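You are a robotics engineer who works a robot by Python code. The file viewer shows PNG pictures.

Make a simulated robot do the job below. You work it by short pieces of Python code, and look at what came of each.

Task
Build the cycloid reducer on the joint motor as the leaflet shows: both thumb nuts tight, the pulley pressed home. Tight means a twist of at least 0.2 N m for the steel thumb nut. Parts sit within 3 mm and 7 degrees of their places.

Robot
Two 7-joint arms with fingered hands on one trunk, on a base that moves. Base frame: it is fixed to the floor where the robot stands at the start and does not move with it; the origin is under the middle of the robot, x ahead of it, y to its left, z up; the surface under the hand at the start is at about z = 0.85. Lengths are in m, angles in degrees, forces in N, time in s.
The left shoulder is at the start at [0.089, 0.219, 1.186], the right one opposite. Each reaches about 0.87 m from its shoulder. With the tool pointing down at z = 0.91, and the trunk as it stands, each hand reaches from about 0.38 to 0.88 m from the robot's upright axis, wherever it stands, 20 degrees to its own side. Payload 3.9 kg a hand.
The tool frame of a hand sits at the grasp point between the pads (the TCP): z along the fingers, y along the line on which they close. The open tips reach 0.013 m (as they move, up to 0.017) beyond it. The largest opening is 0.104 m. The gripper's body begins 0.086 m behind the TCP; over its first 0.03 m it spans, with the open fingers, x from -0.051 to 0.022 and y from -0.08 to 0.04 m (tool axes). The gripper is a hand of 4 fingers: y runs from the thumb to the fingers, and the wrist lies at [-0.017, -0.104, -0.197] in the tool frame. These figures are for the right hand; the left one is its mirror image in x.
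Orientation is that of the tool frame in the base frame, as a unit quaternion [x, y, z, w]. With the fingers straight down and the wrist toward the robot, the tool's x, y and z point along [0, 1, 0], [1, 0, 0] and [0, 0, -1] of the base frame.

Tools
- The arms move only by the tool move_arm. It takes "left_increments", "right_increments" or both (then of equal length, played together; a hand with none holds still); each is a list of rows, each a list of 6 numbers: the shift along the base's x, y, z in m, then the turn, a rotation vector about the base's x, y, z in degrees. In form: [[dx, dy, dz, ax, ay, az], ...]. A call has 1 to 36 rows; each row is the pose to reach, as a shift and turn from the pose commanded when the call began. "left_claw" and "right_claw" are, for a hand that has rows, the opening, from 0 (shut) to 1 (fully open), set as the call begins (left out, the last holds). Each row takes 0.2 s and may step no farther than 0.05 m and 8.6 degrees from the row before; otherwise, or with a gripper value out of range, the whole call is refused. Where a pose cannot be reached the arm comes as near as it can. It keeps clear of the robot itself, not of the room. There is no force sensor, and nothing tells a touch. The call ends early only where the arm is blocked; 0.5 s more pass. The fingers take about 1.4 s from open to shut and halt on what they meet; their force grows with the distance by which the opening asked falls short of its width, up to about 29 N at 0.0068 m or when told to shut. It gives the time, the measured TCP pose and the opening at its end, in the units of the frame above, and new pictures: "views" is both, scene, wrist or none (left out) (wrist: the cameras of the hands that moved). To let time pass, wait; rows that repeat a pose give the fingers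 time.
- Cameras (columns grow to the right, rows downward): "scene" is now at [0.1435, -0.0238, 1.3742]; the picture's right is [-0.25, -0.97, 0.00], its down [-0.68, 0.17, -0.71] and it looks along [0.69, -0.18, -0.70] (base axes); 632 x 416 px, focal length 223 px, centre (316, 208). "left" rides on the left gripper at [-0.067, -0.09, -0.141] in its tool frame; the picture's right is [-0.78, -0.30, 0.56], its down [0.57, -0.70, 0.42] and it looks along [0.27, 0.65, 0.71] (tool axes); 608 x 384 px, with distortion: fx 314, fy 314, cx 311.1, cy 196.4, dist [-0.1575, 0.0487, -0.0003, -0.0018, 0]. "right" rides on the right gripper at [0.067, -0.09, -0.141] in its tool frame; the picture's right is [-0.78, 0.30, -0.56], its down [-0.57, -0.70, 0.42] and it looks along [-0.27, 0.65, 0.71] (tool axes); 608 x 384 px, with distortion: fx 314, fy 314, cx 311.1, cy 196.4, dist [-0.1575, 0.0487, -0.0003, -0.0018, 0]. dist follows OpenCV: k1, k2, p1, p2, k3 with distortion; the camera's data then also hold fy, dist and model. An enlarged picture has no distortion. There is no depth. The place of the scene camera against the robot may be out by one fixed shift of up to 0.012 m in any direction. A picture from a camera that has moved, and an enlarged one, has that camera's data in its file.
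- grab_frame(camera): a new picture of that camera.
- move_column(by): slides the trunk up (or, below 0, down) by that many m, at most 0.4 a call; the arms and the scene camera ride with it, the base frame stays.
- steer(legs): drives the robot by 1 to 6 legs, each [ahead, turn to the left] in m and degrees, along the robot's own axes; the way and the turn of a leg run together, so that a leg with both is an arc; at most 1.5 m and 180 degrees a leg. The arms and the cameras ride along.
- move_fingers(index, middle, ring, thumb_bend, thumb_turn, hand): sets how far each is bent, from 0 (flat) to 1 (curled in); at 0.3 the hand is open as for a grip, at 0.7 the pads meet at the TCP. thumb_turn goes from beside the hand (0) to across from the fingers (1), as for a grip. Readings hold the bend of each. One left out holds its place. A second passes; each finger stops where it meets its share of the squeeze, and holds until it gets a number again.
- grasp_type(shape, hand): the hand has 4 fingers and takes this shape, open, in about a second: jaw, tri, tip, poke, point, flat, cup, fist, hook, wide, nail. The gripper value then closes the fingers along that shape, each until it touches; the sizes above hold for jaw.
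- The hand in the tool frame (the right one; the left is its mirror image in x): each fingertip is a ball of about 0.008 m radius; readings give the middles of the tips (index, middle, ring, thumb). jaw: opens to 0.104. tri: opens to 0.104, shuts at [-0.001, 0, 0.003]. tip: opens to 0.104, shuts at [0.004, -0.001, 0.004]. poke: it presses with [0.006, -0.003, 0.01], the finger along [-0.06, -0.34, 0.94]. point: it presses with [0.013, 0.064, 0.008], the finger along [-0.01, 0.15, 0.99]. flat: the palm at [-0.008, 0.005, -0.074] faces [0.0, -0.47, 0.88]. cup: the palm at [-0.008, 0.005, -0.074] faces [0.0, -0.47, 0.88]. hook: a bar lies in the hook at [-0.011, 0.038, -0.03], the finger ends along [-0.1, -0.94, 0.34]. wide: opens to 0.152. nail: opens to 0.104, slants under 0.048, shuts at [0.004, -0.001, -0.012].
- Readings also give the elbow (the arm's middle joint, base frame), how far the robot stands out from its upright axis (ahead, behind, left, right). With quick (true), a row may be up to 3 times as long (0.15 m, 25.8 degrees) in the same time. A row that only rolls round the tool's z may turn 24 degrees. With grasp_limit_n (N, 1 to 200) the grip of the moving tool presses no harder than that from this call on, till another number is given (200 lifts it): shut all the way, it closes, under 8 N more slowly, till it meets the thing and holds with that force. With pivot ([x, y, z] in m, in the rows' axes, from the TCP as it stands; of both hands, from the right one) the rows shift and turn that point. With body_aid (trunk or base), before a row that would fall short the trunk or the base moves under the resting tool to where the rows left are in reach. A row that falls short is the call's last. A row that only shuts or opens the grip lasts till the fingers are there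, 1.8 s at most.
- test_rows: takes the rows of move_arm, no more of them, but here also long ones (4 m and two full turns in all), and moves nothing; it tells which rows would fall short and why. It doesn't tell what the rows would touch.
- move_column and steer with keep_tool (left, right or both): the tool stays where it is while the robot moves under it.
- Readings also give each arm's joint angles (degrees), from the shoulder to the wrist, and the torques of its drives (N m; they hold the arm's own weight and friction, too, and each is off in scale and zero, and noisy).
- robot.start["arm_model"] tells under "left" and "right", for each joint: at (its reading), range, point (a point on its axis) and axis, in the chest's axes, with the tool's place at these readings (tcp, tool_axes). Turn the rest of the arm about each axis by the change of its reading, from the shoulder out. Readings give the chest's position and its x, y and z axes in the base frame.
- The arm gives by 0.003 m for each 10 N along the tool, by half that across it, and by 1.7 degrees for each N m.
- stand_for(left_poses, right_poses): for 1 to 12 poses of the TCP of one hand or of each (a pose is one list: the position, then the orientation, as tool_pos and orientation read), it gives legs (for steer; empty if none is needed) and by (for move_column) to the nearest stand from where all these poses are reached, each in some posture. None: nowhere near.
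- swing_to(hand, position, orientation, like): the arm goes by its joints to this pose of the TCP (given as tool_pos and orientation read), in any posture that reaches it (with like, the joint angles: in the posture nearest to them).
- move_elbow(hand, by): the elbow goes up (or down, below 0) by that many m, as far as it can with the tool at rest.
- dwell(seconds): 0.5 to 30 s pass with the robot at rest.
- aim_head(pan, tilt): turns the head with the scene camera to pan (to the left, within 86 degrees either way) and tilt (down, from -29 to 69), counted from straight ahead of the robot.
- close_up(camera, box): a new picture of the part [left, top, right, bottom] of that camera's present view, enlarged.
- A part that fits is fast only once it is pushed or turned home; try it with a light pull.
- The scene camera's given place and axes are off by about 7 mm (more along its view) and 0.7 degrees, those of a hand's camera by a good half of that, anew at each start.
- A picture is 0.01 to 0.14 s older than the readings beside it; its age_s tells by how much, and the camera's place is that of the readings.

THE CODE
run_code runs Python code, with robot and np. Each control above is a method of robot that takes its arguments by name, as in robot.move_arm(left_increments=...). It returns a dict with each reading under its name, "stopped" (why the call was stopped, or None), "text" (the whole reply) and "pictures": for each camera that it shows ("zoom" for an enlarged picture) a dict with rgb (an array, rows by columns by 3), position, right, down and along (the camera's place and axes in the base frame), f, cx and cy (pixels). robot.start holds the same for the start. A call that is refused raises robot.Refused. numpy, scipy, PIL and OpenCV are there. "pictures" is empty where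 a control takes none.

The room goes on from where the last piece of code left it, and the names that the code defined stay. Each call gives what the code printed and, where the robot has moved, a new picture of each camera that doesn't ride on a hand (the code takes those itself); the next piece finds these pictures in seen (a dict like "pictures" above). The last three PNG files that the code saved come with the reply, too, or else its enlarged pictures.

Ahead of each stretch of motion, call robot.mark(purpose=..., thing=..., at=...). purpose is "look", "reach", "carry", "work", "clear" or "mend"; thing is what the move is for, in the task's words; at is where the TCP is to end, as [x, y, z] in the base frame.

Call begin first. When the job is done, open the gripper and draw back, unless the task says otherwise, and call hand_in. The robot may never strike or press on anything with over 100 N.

Request:
begin()

```text
The code runs in /workdir/runs/start0.
time: 0.0
left_tool_pos: [0.5333, 0.0501, 1.1729]
left_orientation: [0.708, 0.707, 0.0, 0.0]
left_grip_width: 0.1038
left_shape: jaw
left_bend: [0.3, 0.3, 0.3, 0.3, 0.98]
left_fingertips: [[-0.012, 0.0582, 0.0034], [0.0112, 0.0596, 0.0048], [0.0346, 0.0598, -0.001], [0.0, -0.0603, 0.0009]]
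left_joint angles: [71.2, 40.7, -35.1, 119.4, 55.6, -115.2, 69.8]
left_joint torques: [16.0, 5.71, 7.66, 1.34, -1.41, 0.37, -0.15]
left_elbow: [0.3533, 0.3345, 1.1552]
right_tool_pos: [0.5178, -0.3151, 1.2294]
right_orientation: [0.707, 0.707, 0.0, -0.001]
right_grip_width: 0.1034
right_shape: jaw
right_bend: [0.3, 0.3, 0.3, 0.3, 0.98]
right_fingertips: [[0.0117, 0.0595, 0.0031], [-0.0117, 0.0599, 0.0041], [-0.0356, 0.0587, 0.0002], [-0.0003, -0.0604, 0.0016]]
right_joint angles: [49.6, 90.8, -10.0, 118.8, 88.4, -92.1, 42.5]
right_joint torques: [8.81, 8.29, 7.16, -1.7, -1.0, 0.6, 0.05]
right_elbow: [0.1714, -0.4938, 1.2262]
trunk travel left (down, up): [-0.625, 0.315]
robot x, y, heading: [0.0008, -0.0023, -0.1]
stands out: [0.61, 0.235, 0.407, 0.564]
chest position: [0.0007, 0.0007, 1.1715]
chest axes: [[1.0, 0.0, -0.0002], [0.0, 1.0, 0.0001], [0.0002, -0.0001, 1.0]]
head pan, tilt: [-14.3, 44.4]
at 0 s; pictures: scene
```

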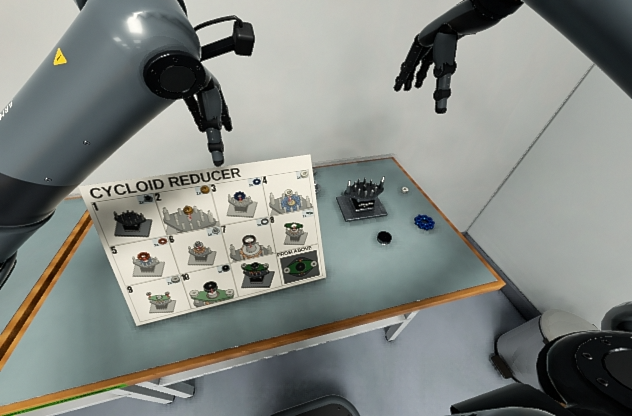

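```python
from PIL import Image
import os
print(os.getcwd())
print(robot.start.keys())
def save(p,name):
    Image.fromarray(p['rgb']).save(name)
def zoom(cam,box,name):
    r=robot.close_up(camera=cam,box=box)
    p=r['pictures']['zoom']; save(p,name); return p
p1=zoom('scene',[70,145,340,335],'z1.png')
p2=zoom('scene',[300,150,480,270],'z2.png')
print(p1['rgb'].shape,{k:v for k,v in p1.items() if k!='rgb'})
print(robot.start['arm_model'])
```

```text
/workdir/runs/start0
dict_keys(['stopped', 'text', 'time', 'left_tool_pos', 'left_orientation', 'left_grip_width', 'left_shape', 'left_bend', 'left_fingertips', 'left_joint angles', 'left_joint torques', 'left_elbow', 'right_tool_pos', 'right_orientation', 'right_grip_width', 'right_shape', 'right_bend', 'right_fingertips', 'right_joint angles', 'right_joint torques', 'right_elbow', 'trunk travel left (down, up)', 'robot x, y, heading', 'stands out', 'chest position', 'chest axes', 'head pan, tilt', 'pictures', 'arm_model'])
(416, 632, 3) {'position': array([ 0.1435, -0.0238,  1.3742]), 'right': array([-0.2468, -0.9691,  0.    ]), 'down': array([-0.6779,  0.1727, -0.7146]), 'along': array([ 0.6925, -0.1763, -0.6996]), 'f': 487.4, 'cx': 559.0, 'cy': 137.9, 'age_s': 0.024}
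{'left': {'at': [71.17, 40.71, -35.11, 119.35, 55.63, -115.17, 69.76], 'range': [[-66.0, 170.0], [-23.0, 147.0], [-147.0, 147.0], [2.0, 144.0], [-164.0, 164.0], [-115.0, 115.0], [-172.0, 172.0]], 'point': [[0.0698, 0.1536, 0.0001], [0.0892, 0.219, 0.0134], [0.1645, 0.2597, -0.0009], [0.3545, 0.3334, -0.019], [0.3834, 0.2426, 0.0418], [0.4282, 0.0671, 0.199], [0.4613, 0.0671, 0.1551]], 'axis': [[0.0001, -0.9554, -0.2954], [0.3226, -0.2796, 0.9043], [-0.8678, -0.4688, 0.1647], [0.1236, -0.5247, -0.8423], [0.0059, 0.8492, -0.5281], [-0.7493, -0.346, -0.5647], [-0.6019, 0.0, 0.7986]], 'slides': [False, False, False, False, False, False, False], 'tcp': [0.5326, 0.0503, 0.0025], 'tool_axes': [[0.0, 1.0, 0.0], [1.0, 0.0, 0.0001], [0.0001, 0.0, -1.0]]}, 'right': {'at': [49.63, 90.81, -9.97, 118.78, 88.39, -92.11, 42.46], 'range': [[-66.0, 170.0], [-23.0, 147.0], [-147.0, 147.0], [2.0, 144.0], [-164.0, 164.0], [-115.0, 115.0], [-172.0, 172.0]], 'point': [[0.0698, -0.1534, 0.0001], [0.0854, -0.2208, 0.007], [0.1041, -0.305, 0.0165], [0.1703, -0.4944, 0.0564], [0.2487, -0.4428, 0.1195], [0.4132, -0.3318, 0.2542], [0.4463, -0.3318, 0.2102]], 'axis': [[-0.0001, -0.9553, 0.2956], [-0.6476, -0.2252, -0.7279], [0.2148, -0.9705, 0.1091], [-0.6078, -0.0454, 0.7928], [0.5666, 0.6746, 0.4731], [0.539, -0.7378, 0.4064], [0.6019, -0.0002, -0.7986]], 'slides': [False, False, False, False, False, False, False], 'tcp': [0.5177, -0.3151, 0.0576], 'tool_axes': [[0.0001, 1.0, -0.0001], [1.0, -0.0001, 0.0001], [0.0001, -0.0001, -1.0]]}}
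at 0 s; pictures: z1.png, z2.png
```

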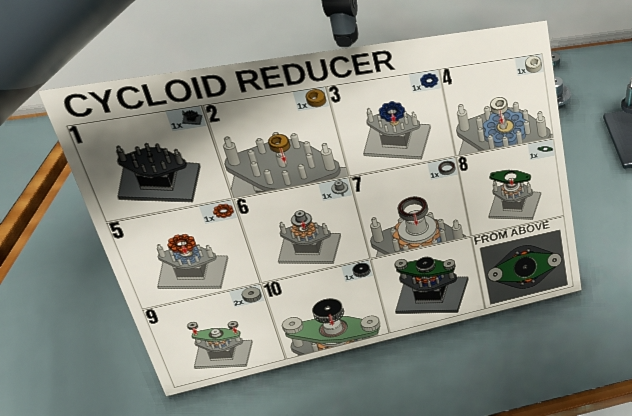

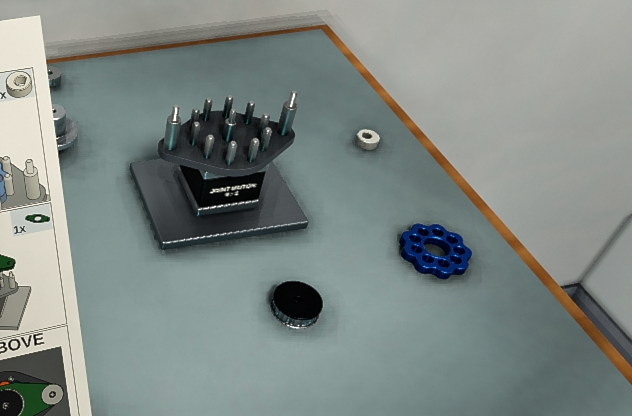

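```python
def zoom_up(cam,box,name,s=2):
    r=robot.close_up(camera=cam,box=box)
    p=r['pictures']['zoom']
    im=Image.fromarray(p['rgb']); im=im.resize((im.width*s,im.height*s),Image.LANCZOS); im.save(name); return p
zoom_up('scene',[95,185,200,254],'a.png')
zoom_up('scene',[150,175,255,244],'b.png')
zoom_up('scene',[220,165,325,234],'c.png')
```

```text
at 0 s; pictures: a.png, b.png, c.png
```

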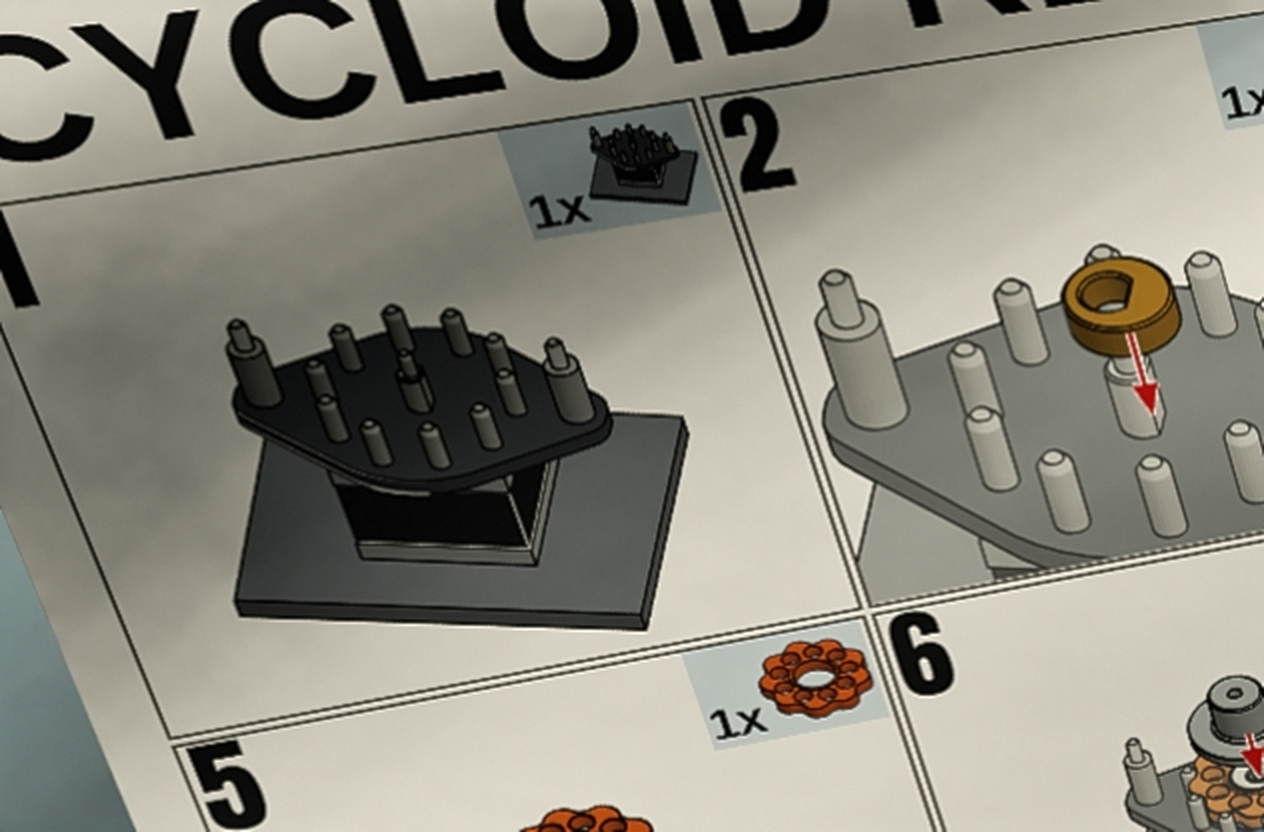

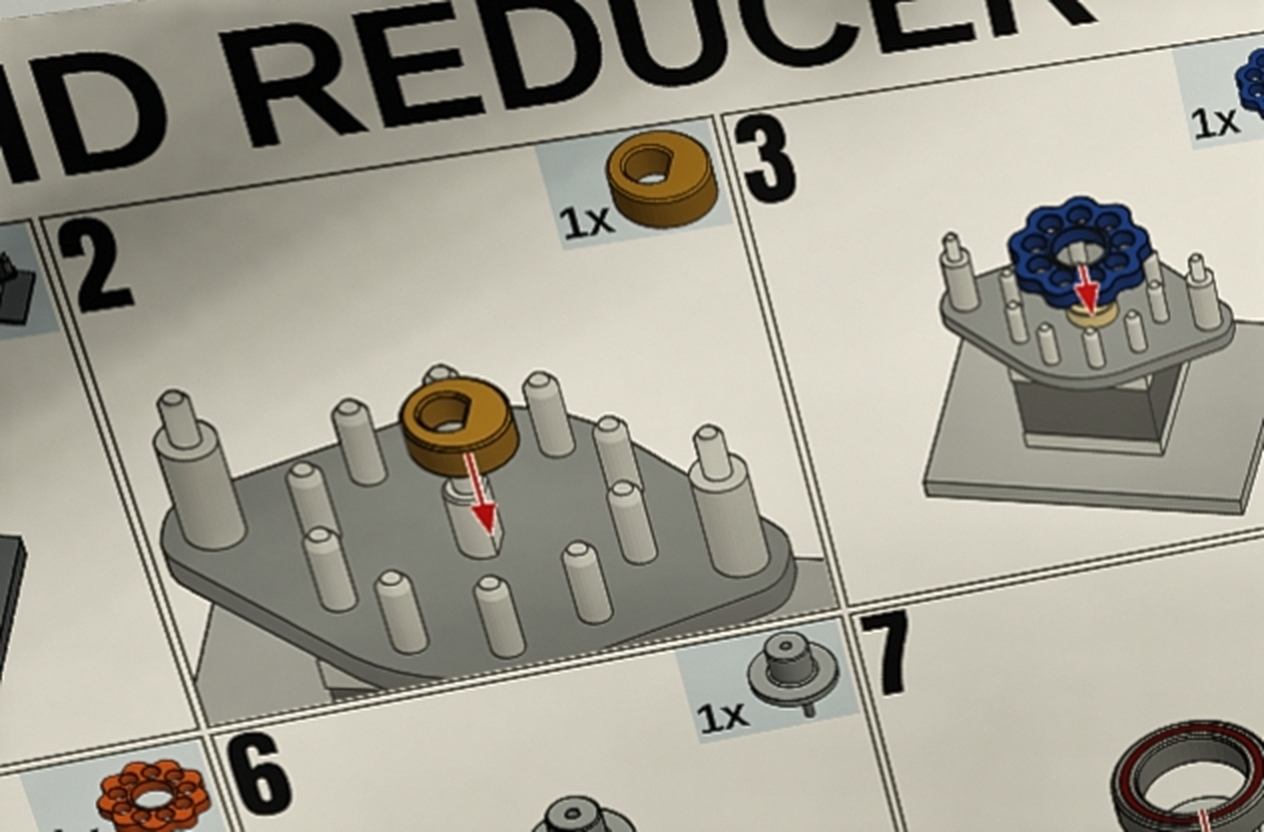

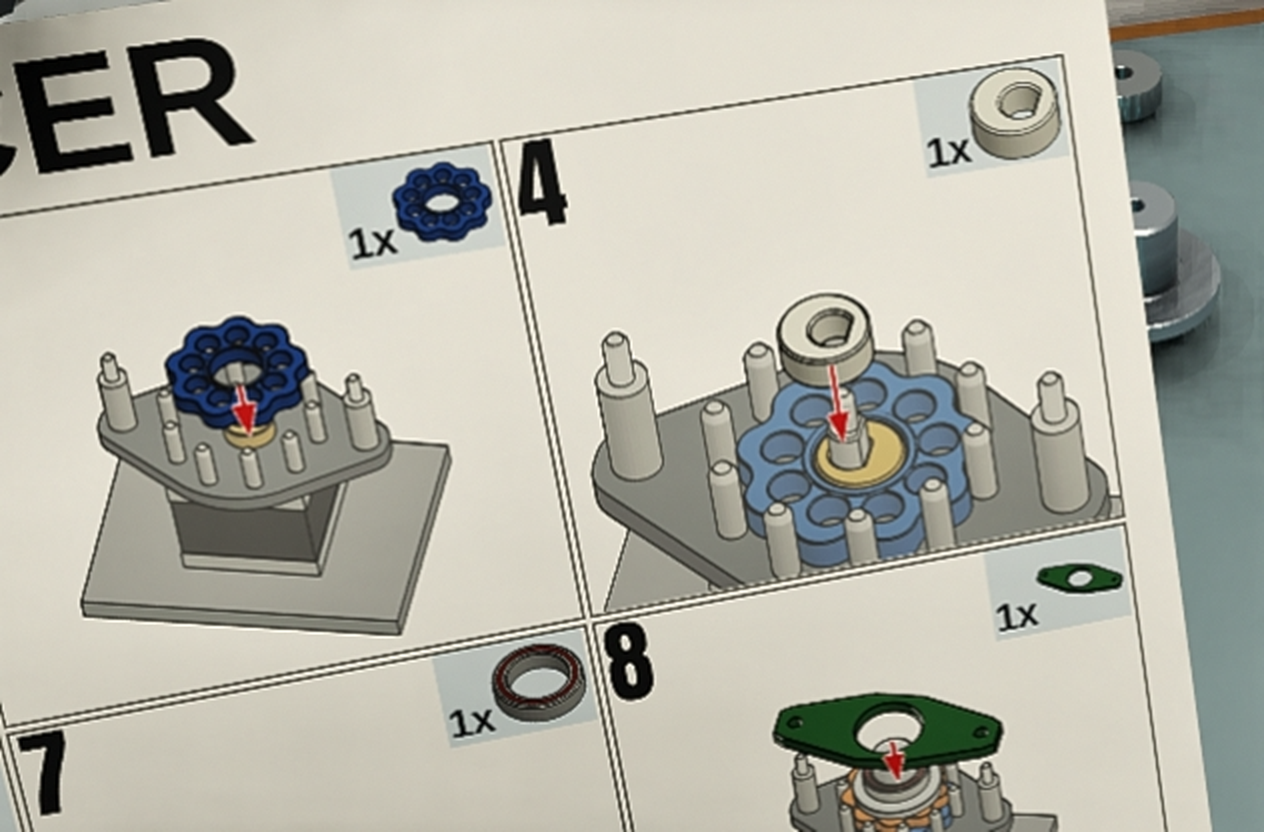

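```python
zoom_up('scene',[110,225,215,294],'a.png')
zoom_up('scene',[175,215,280,284],'b.png')
zoom_up('scene',[225,200,330,269],'c.png')
```

```text
at 0 s; pictures: a.png, b.png, c.png
```

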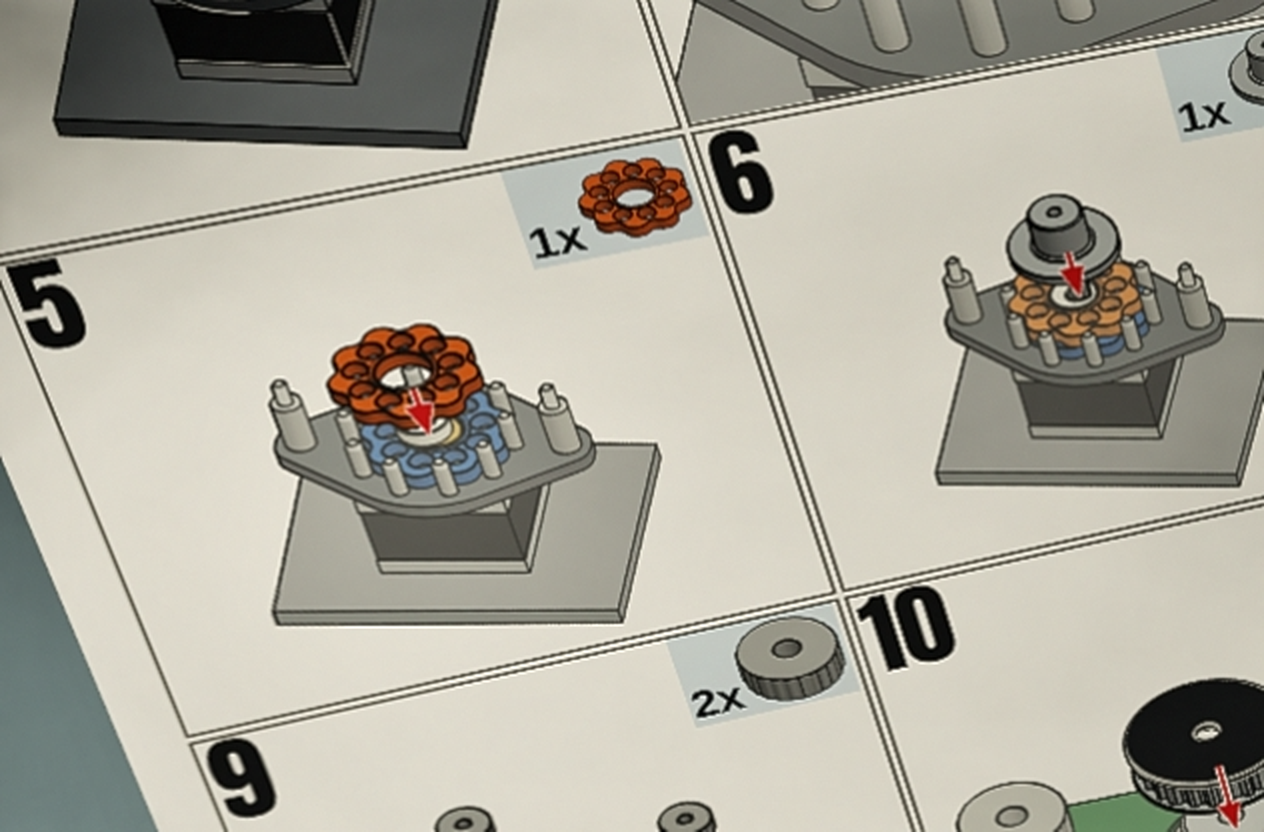

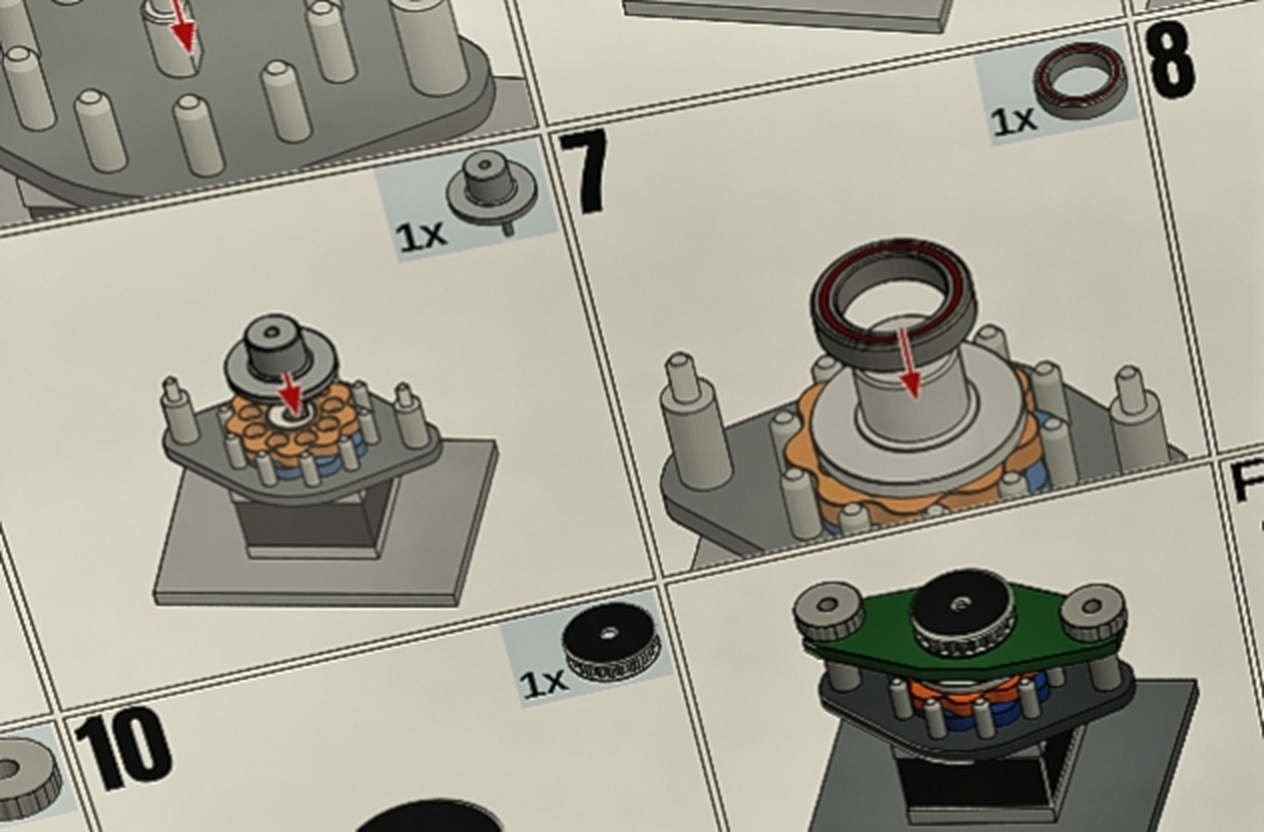

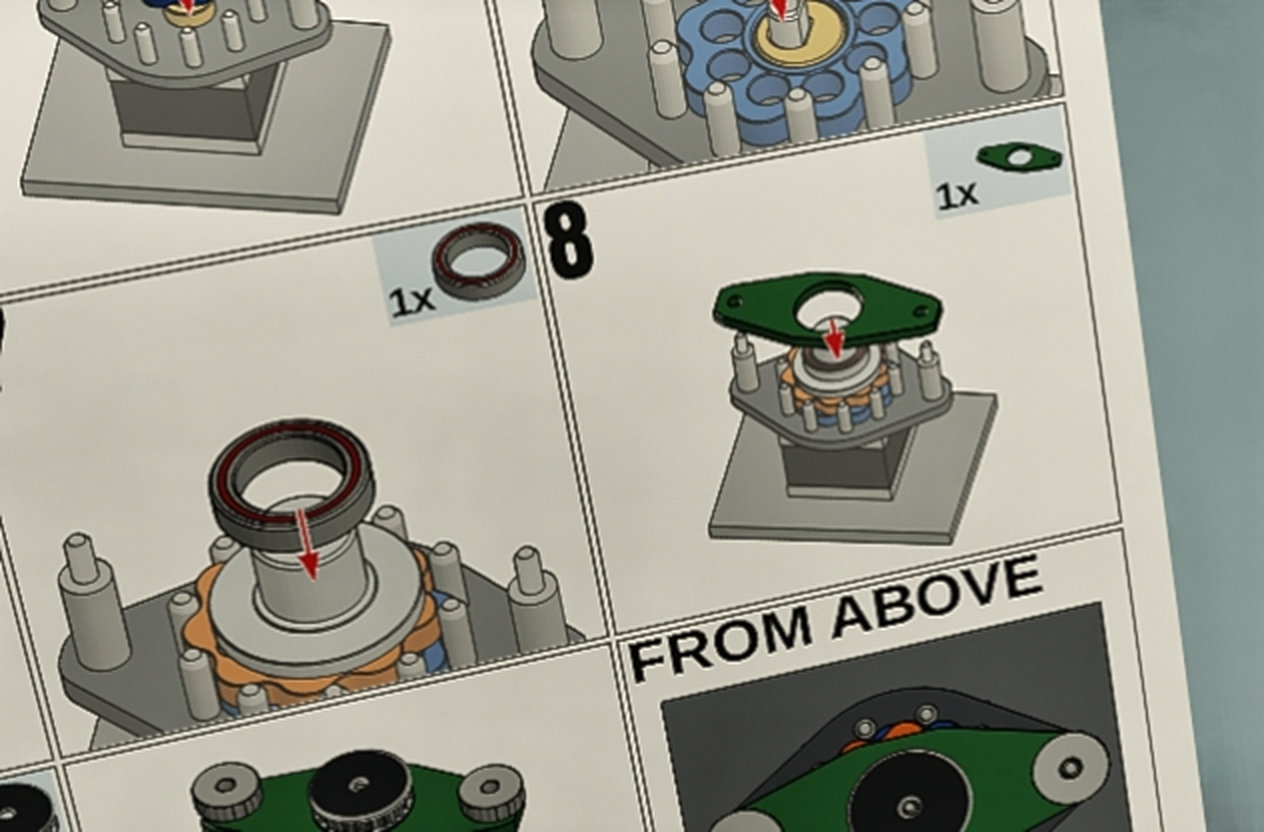

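```python
zoom_up('scene',[125,260,230,329],'a.png')
zoom_up('scene',[180,250,285,319],'b.png')
zoom_up('scene',[230,235,335,304],'c.png')
```

```text
at 0 s; pictures: a.png, b.png, c.png
```

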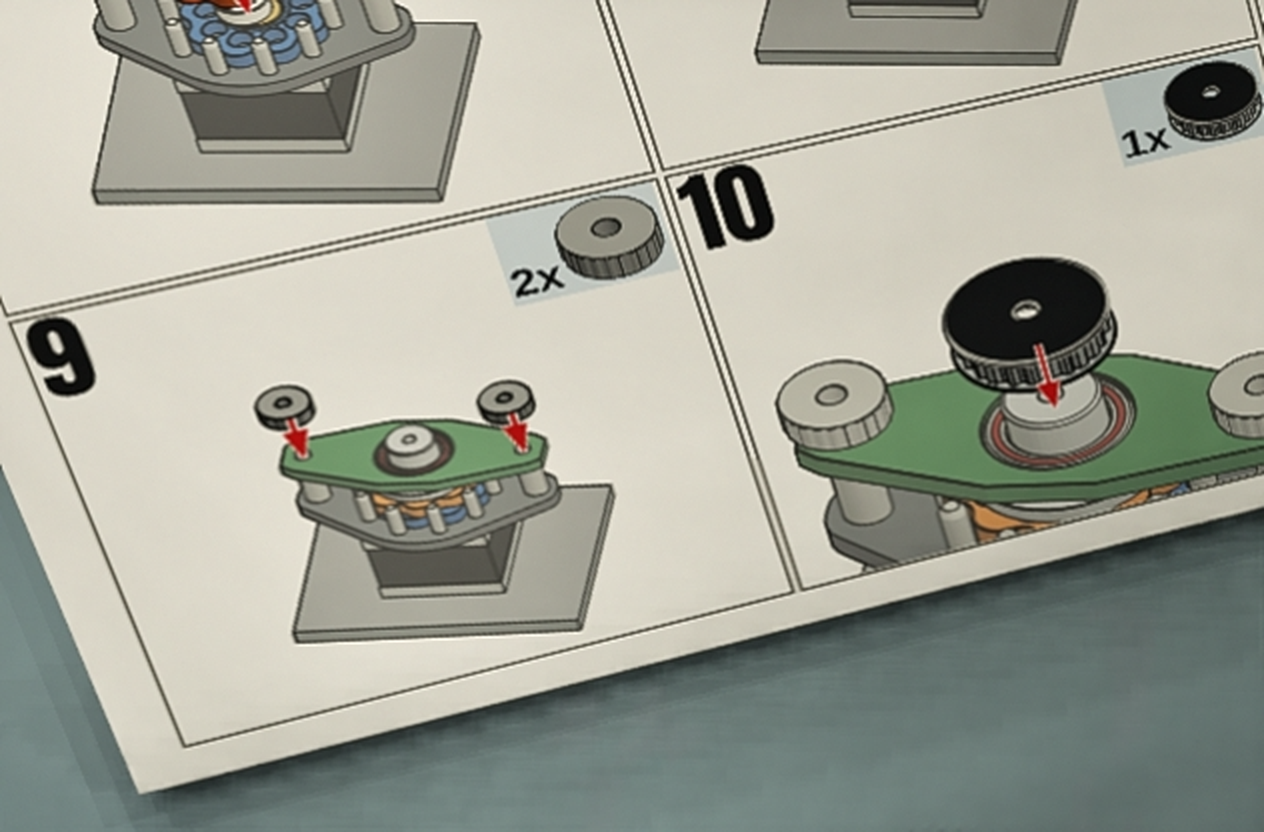

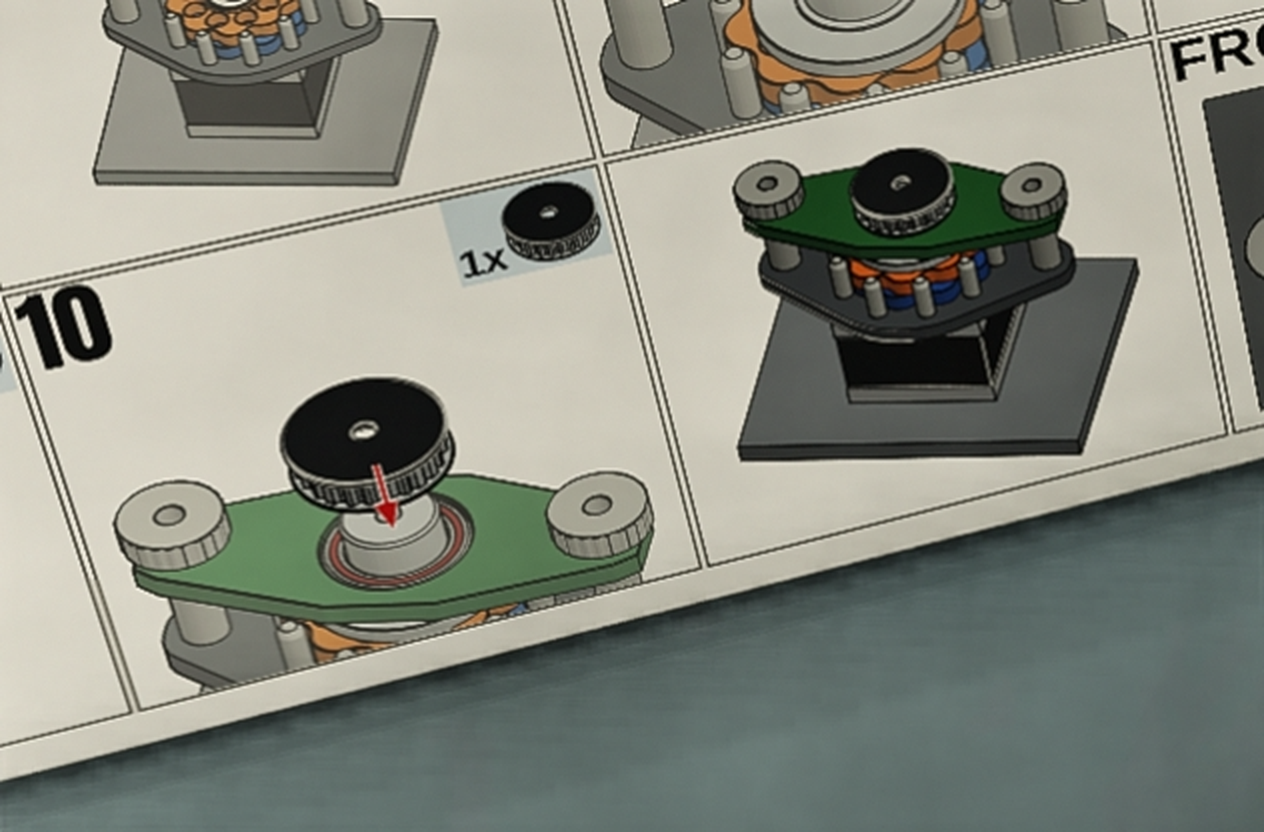

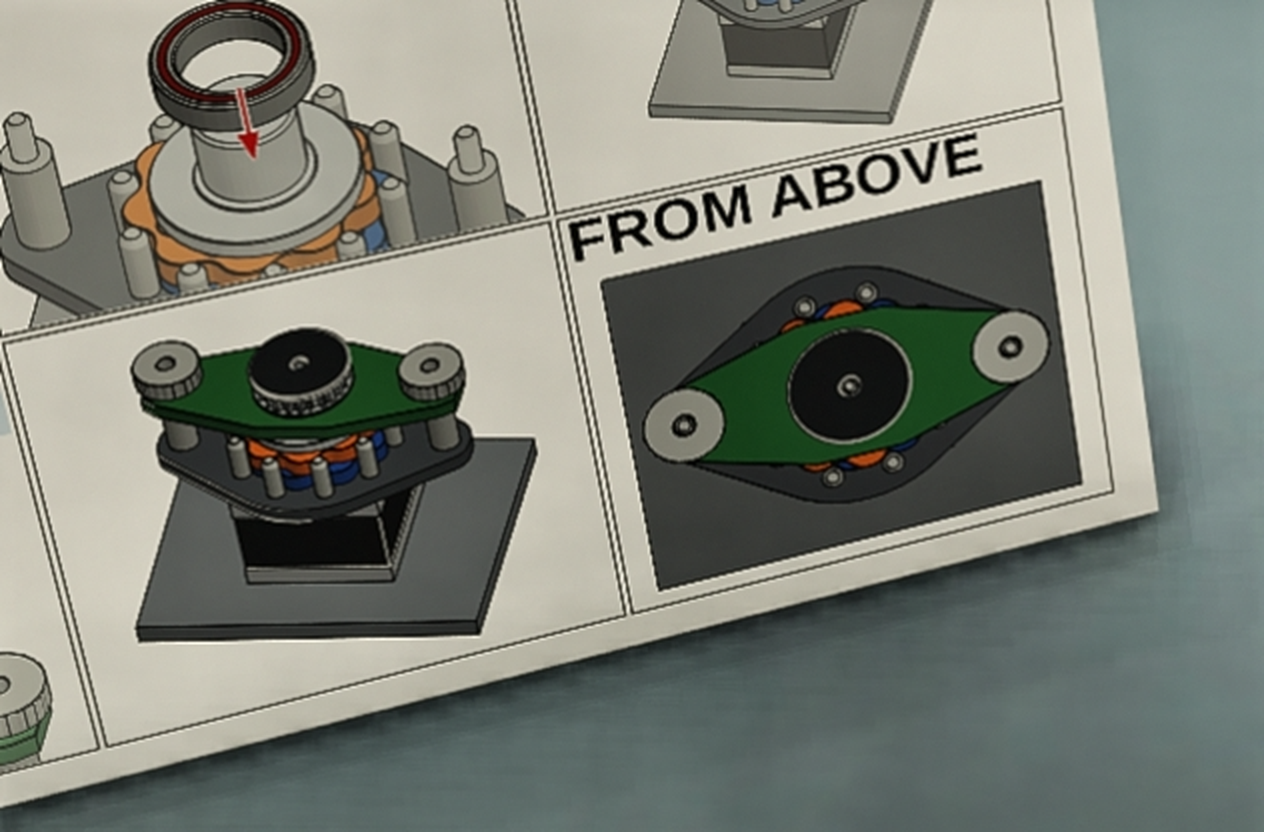

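```python
rl=robot.grab_frame(camera='left'); rr=robot.grab_frame(camera='right')
L0=rl['pictures']['left']; R0=rr['pictures']['right']
def up(p,name,s=2):
    im=Image.fromarray(p['rgb']); im=im.resize((im.width*s,im.height*s),Image.LANCZOS); im.save(name)
up(L0,'a.png'); up(R0,'b.png'); up(robot.start['pictures']['scene'],'c.png')
for p in (L0,R0): print({k:v for k,v in p.items() if k!='rgb'})
print(rl['text'])
```

```text
{'position': array([ 0.4444, -0.0175,  1.3148]), 'right': array([-0.2971, -0.7755, -0.557 ]), 'down': array([-0.7013,  0.5731, -0.4239]), 'along': array([ 0.6479,  0.2647, -0.7142]), 'f': 314.0, 'cx': 311.1, 'cy': 196.4, 'fy': 314.0, 'dist': array([-0.1575,  0.0487, -0.0003, -0.0018,  0.    ]), 'model': 'radial', 'age_s': 0.046}
{'position': array([ 0.4272, -0.247 ,  1.3711]), 'right': array([ 0.295 , -0.7768,  0.5564]), 'down': array([-0.7012, -0.5716, -0.4263]), 'along': array([ 0.6492, -0.2644, -0.7132]), 'f': 314.0, 'cx': 311.1, 'cy': 196.4, 'fy': 314.0, 'dist': array([-0.1575,  0.0487, -0.0003, -0.0018,  0.    ]), 'model': 'radial', 'age_s': 0.039}
taken
at 0 s; pictures: a.png, b.png, c.png
```

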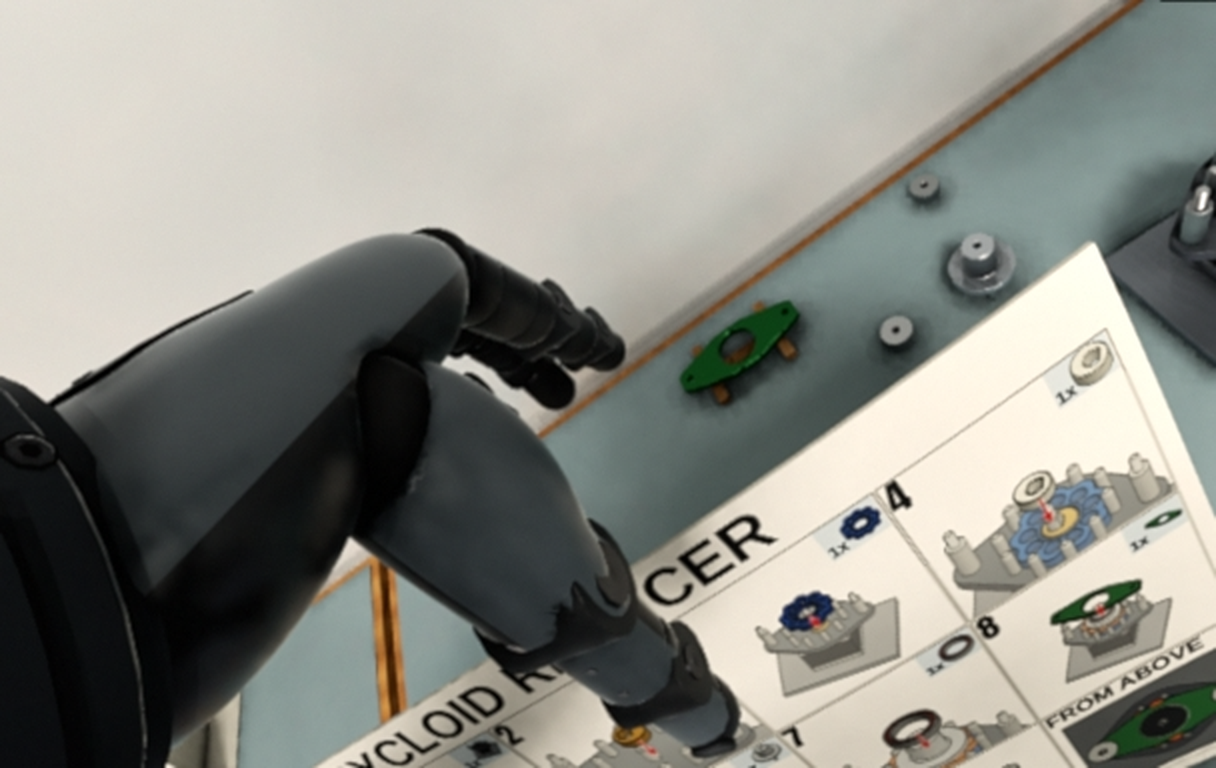

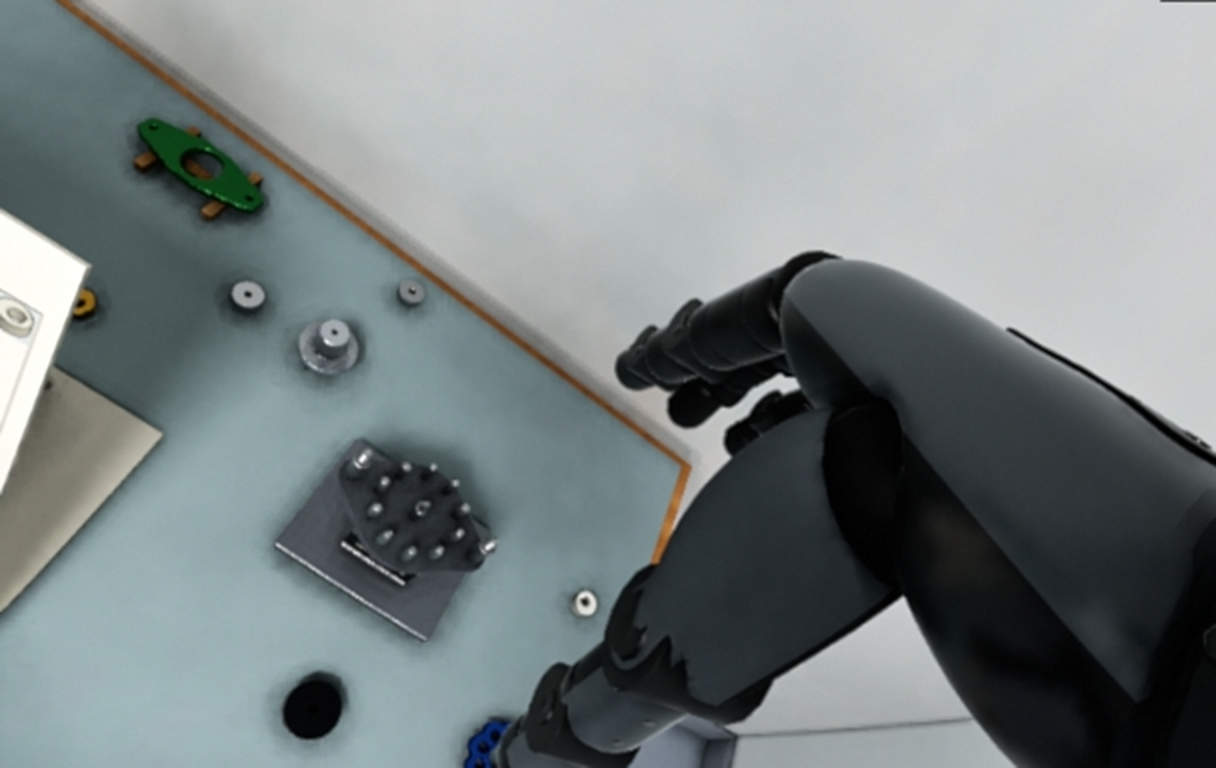

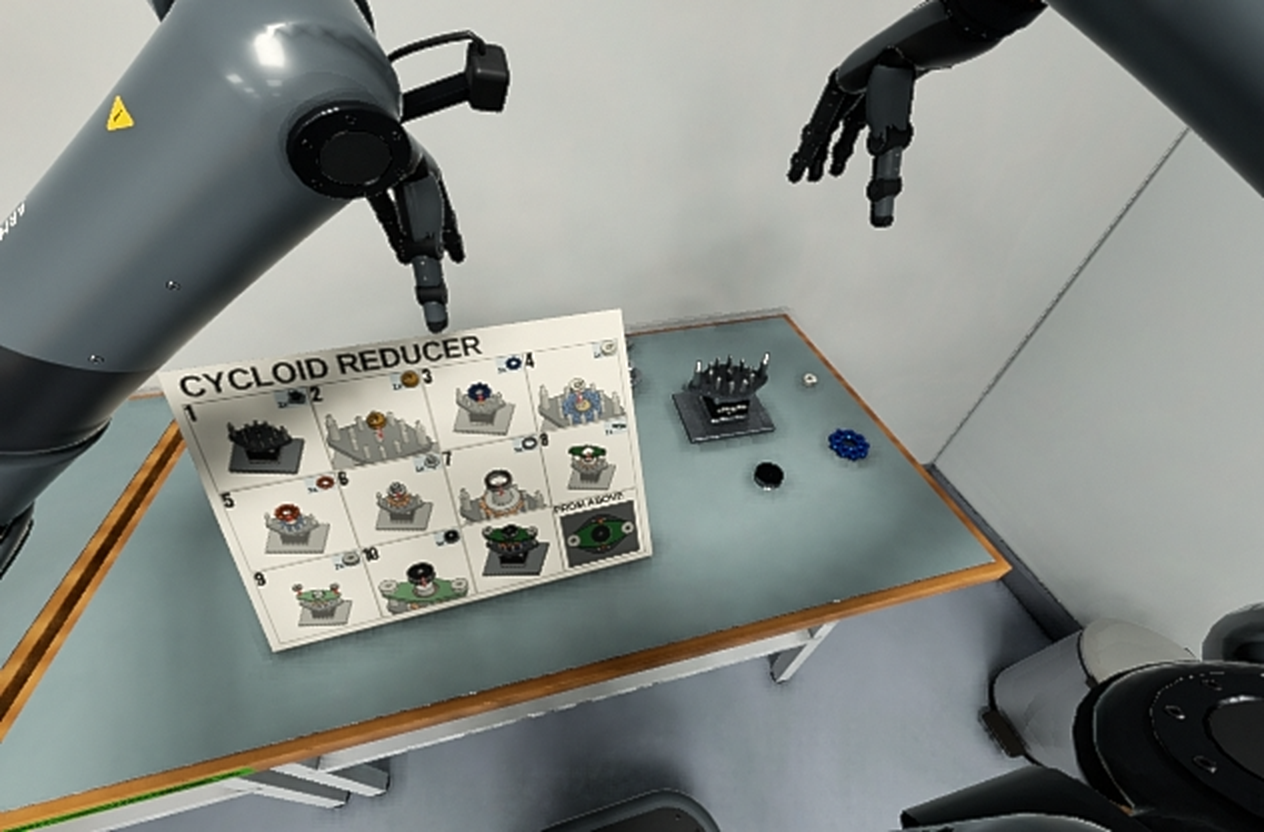

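```python
import cv2
from scipy.spatial.transform import Rotation as Rot
np.set_printoptions(precision=4,suppress=True,linewidth=160)
S0=robot.start['pictures']['scene']
def ray(p,u,v):
    if 'dist' in p and p.get('dist') is not None and np.any(p['dist']):
        K=np.array([[p['f'],0,p['cx']],[0,p.get('fy',p['f']),p['cy']],[0,0,1.]])
        x,y=cv2.undistortPointsIter(np.array([[[u,v]]],float),K,np.array(p['dist'],float),None,None,(3,100,1e-10))[0,0]
    else:
        x=(u-p['cx'])/p['f']; y=(v-p['cy'])/p['f']
    d=np.array(p['along'])+x*np.array(p['right'])+y*np.array(p['down'])
    return np.array(p['position'],float),d/np.linalg.norm(d)
def onz(p,u,v,z):
    o,d=ray(p,u,v); return o+d*(z-o[2])/d[2]
def proj(p,X):
    X=np.atleast_2d(X)-np.array(p['position'])
    z=X@np.array(p['along']); x=X@np.array(p['right'])/z; y=X@np.array(p['down'])/z
    if 'dist' in p and p.get('dist') is not None and np.any(p['dist']):
        k1,k2,p1,p2,k3=p['dist']; r2=x*x+y*y; k=1+k1*r2+k2*r2**2+k3*r2**3
        x,y=x*k+2*p1*x*y+p2*(r2+2*x*x), y*k+p1*(r2+2*y*y)+2*p2*x*y
    return np.stack([p['cx']+p['f']*x,p['cy']+p.get('fy',p['f'])*y],1)
def tri(obs):
    A=np.zeros((3,3)); b=np.zeros(3); rs=[]
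    for p,u,v in obs:
        o,d=ray(p,u,v); M=np.eye(3)-np.outer(d,d); A+=M; b+=M@o; rs.append((o,M))
    X=np.linalg.solve(A,b)
    return X,[round(float(np.linalg.norm(M@(X-o)))*1000,1) for o,M in rs]
print('leaflet TR',tri([(S0,310,155),(L0,545,121),(R0,45,133)]))
print('nutA',tri([(L0,448.5,165),(R0,124,147)]))
print('nutB',tri([(L0,462,93),(R0,206,146)]))
print('hub',tri([(L0,488.5,122.5),(R0,167,166)]))
print('cover',tri([(L0,369,173),(R0,101,82)]))
print('white',tri([(S0,405,189),(R0,292.5,301)]))
print('pulley',tri([(S0,384,237),(R0,156,354)]))
print('corner',tri([(S0,394,157),(R0,345,233)]))
for n,(u,v) in dict(lfBL=(137,326),lfBR=(326,278),blue=(424,222),tFR=(505,283),tFL=(0,408),tFM=(240,347),tBR=(394,157),tL=(88,212),tL2=(0,370),m1=(346,222),m2=(387,215),m3=(336,197)).items(): print(n,onz(S0,u,v,0.85))
print('gold',onz(R0,42,150,0.858))
print('foot',onz(R0,81,217,0.85),onz(R0,27,183,0.85),onz(R0,0,305,0.85))
zr=zoom_up('right',[0,40,300,230],'a.png'); zr2=zoom_up('right',[130,205,270,330],'b.png'); zl=zoom_up('left',[300,60,608,255],'c.png')
```

```text
leaflet TR (array([ 0.548 , -0.1141,  1.1224]), [2.5, 3.4, 5.4])
nutA (array([ 0.7192, -0.0868,  0.8767]), [2.8, 2.8])
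nutB (array([ 0.8293, -0.1898,  0.8696]), [2.3, 2.3])
hub (array([ 0.7189, -0.1665,  0.9072]), [3.3, 3.3])
cover (array([0.7953, 0.0247, 0.8843]), [2.0, 2.0])
white (array([ 0.644 , -0.4709,  0.8827]), [2.1, 2.1])
pulley (array([ 0.4739, -0.3088,  0.8763]), [3.0, 3.0])
corner (array([ 0.8475, -0.538 ,  0.8784]), [0.5, 0.5])
lfBL [0.4019 0.3138 0.85  ]
lfBR [ 0.409  -0.1177  0.85  ]
blue [ 0.5167 -0.4713  0.85  ]
tFR [ 0.2854 -0.5483  0.85  ]
tFL [0.313  0.5055 0.85  ]
tFM [0.3052 0.0962 0.85  ]
tBR [ 0.8882 -0.5671  0.85  ]
tL [0.8301 0.5791 0.85  ]
tL2 [0.3797 0.5457 0.85  ]
m1 [ 0.5776 -0.2322  0.85  ]
m2 [ 0.5736 -0.3722  0.85  ]
m3 [ 0.6989 -0.2384  0.85  ]
gold [0.6388 0.0017 0.858 ]
foot [ 0.5878 -0.1103  0.85  ] [ 0.5867 -0.0196  0.85  ] [ 0.4413 -0.1142  0.85  ]
at 0 s; pictures: a.png, b.png, c.png
```

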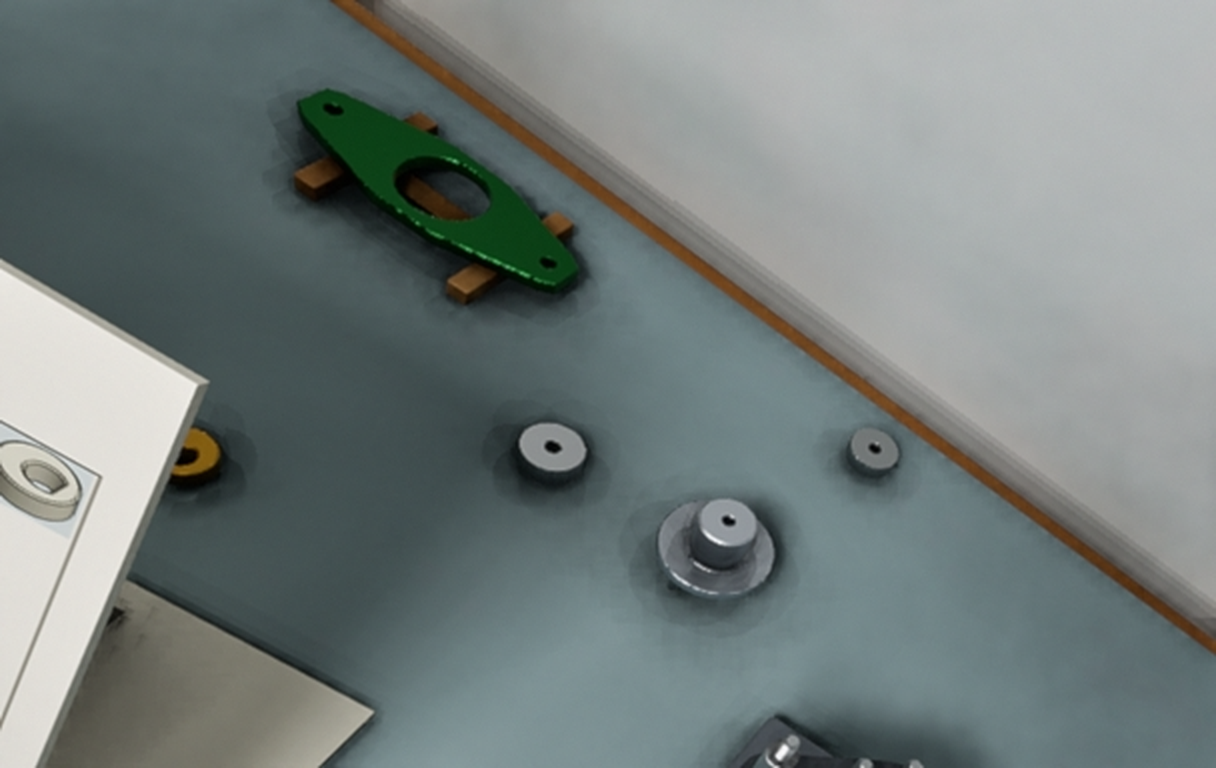

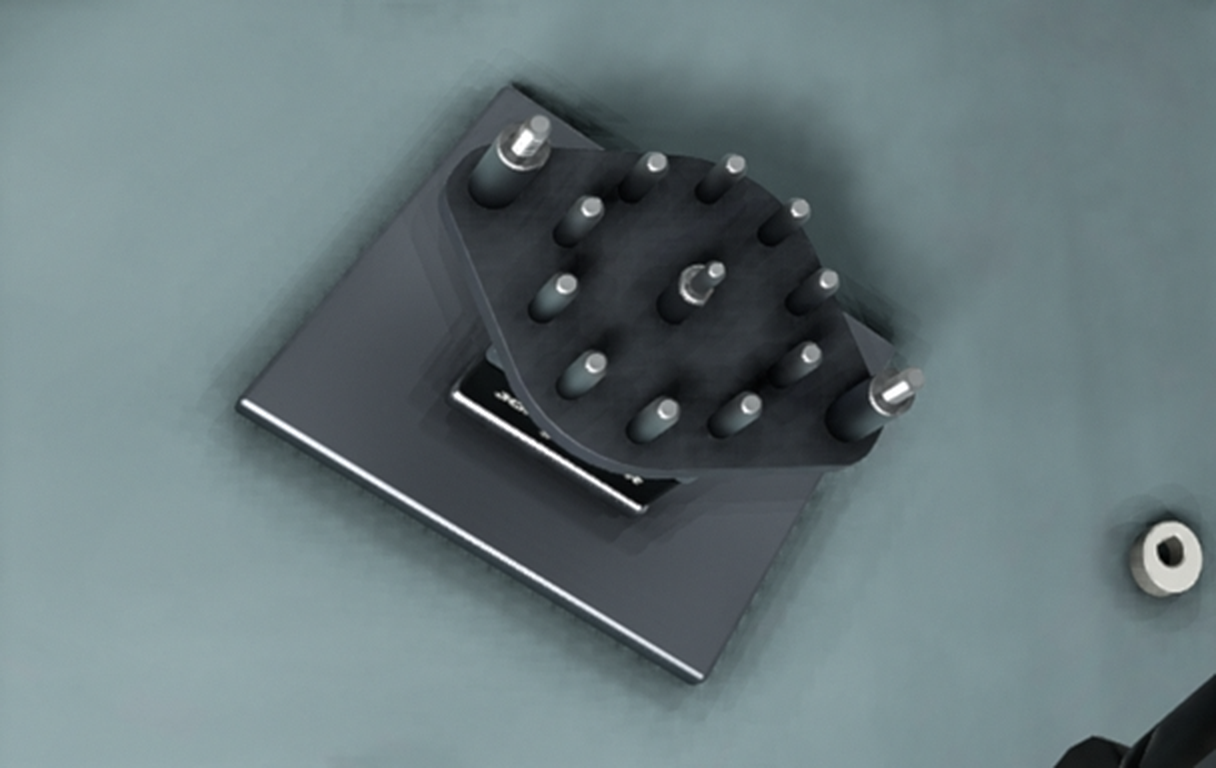

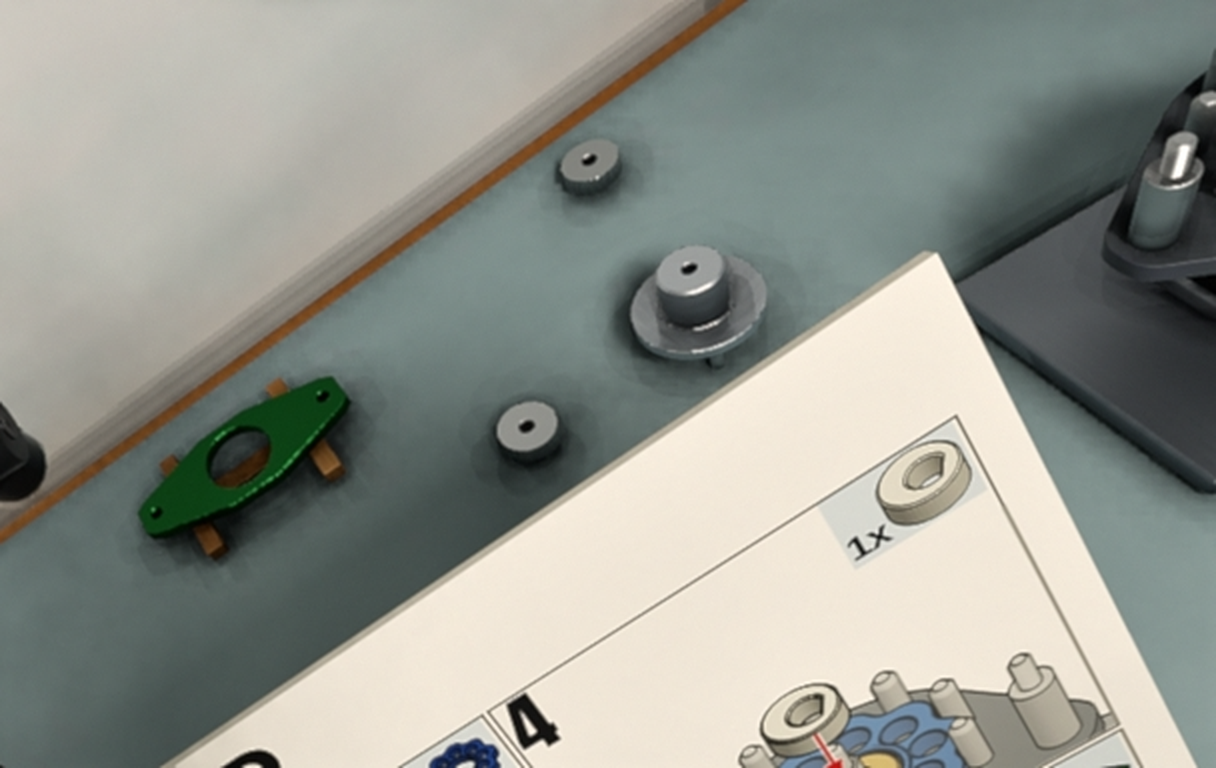

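```python
def Z(cam,cu,cv,w,name=None,s=2):
    W,H=(632,416) if cam=='scene' else (608,384)
    h=w*H/W
    l=min(max(cu-w/2,0),W-w); t=min(max(cv-h/2,0),H-h)
    r=robot.close_up(camera=cam,box=[float(l),float(t),float(l+w),float(t+h)])
    p=r['pictures']['zoom']
    if name: up(p,name,s)
    return p
mR0=Z('right',211,255,102,'a.png')
mS0=Z('scene',363,196,70,'b.png')
bS0=Z('scene',410,215,105,'c.png')
for p in (mR0,mS0): print({k:v for k,v in p.items() if k!='rgb'})
import inspect
print([m for m in dir(robot) if not m.startswith('_')])
```

```text
{'position': array([ 0.4272, -0.247 ,  1.3711]), 'right': array([ 0.295 , -0.7768,  0.5564]), 'down': array([-0.7012, -0.5716, -0.4263]), 'along': array([ 0.6492, -0.2644, -0.7132]), 'f': 1751.0, 'cx': 882.8, 'cy': -147.9, 'age_s': 0.039}
{'position': array([ 0.1435, -0.0238,  1.3742]), 'right': array([-0.2468, -0.9691,  0.    ]), 'down': array([-0.6779,  0.1727, -0.7146]), 'along': array([ 0.6925, -0.1763, -0.6996]), 'f': 2009.7, 'cx': -108.3, 'cy': 316.3, 'age_s': 0.024}
['Refused', 'start']
at 0 s; pictures: a.png, b.png, c.png
```

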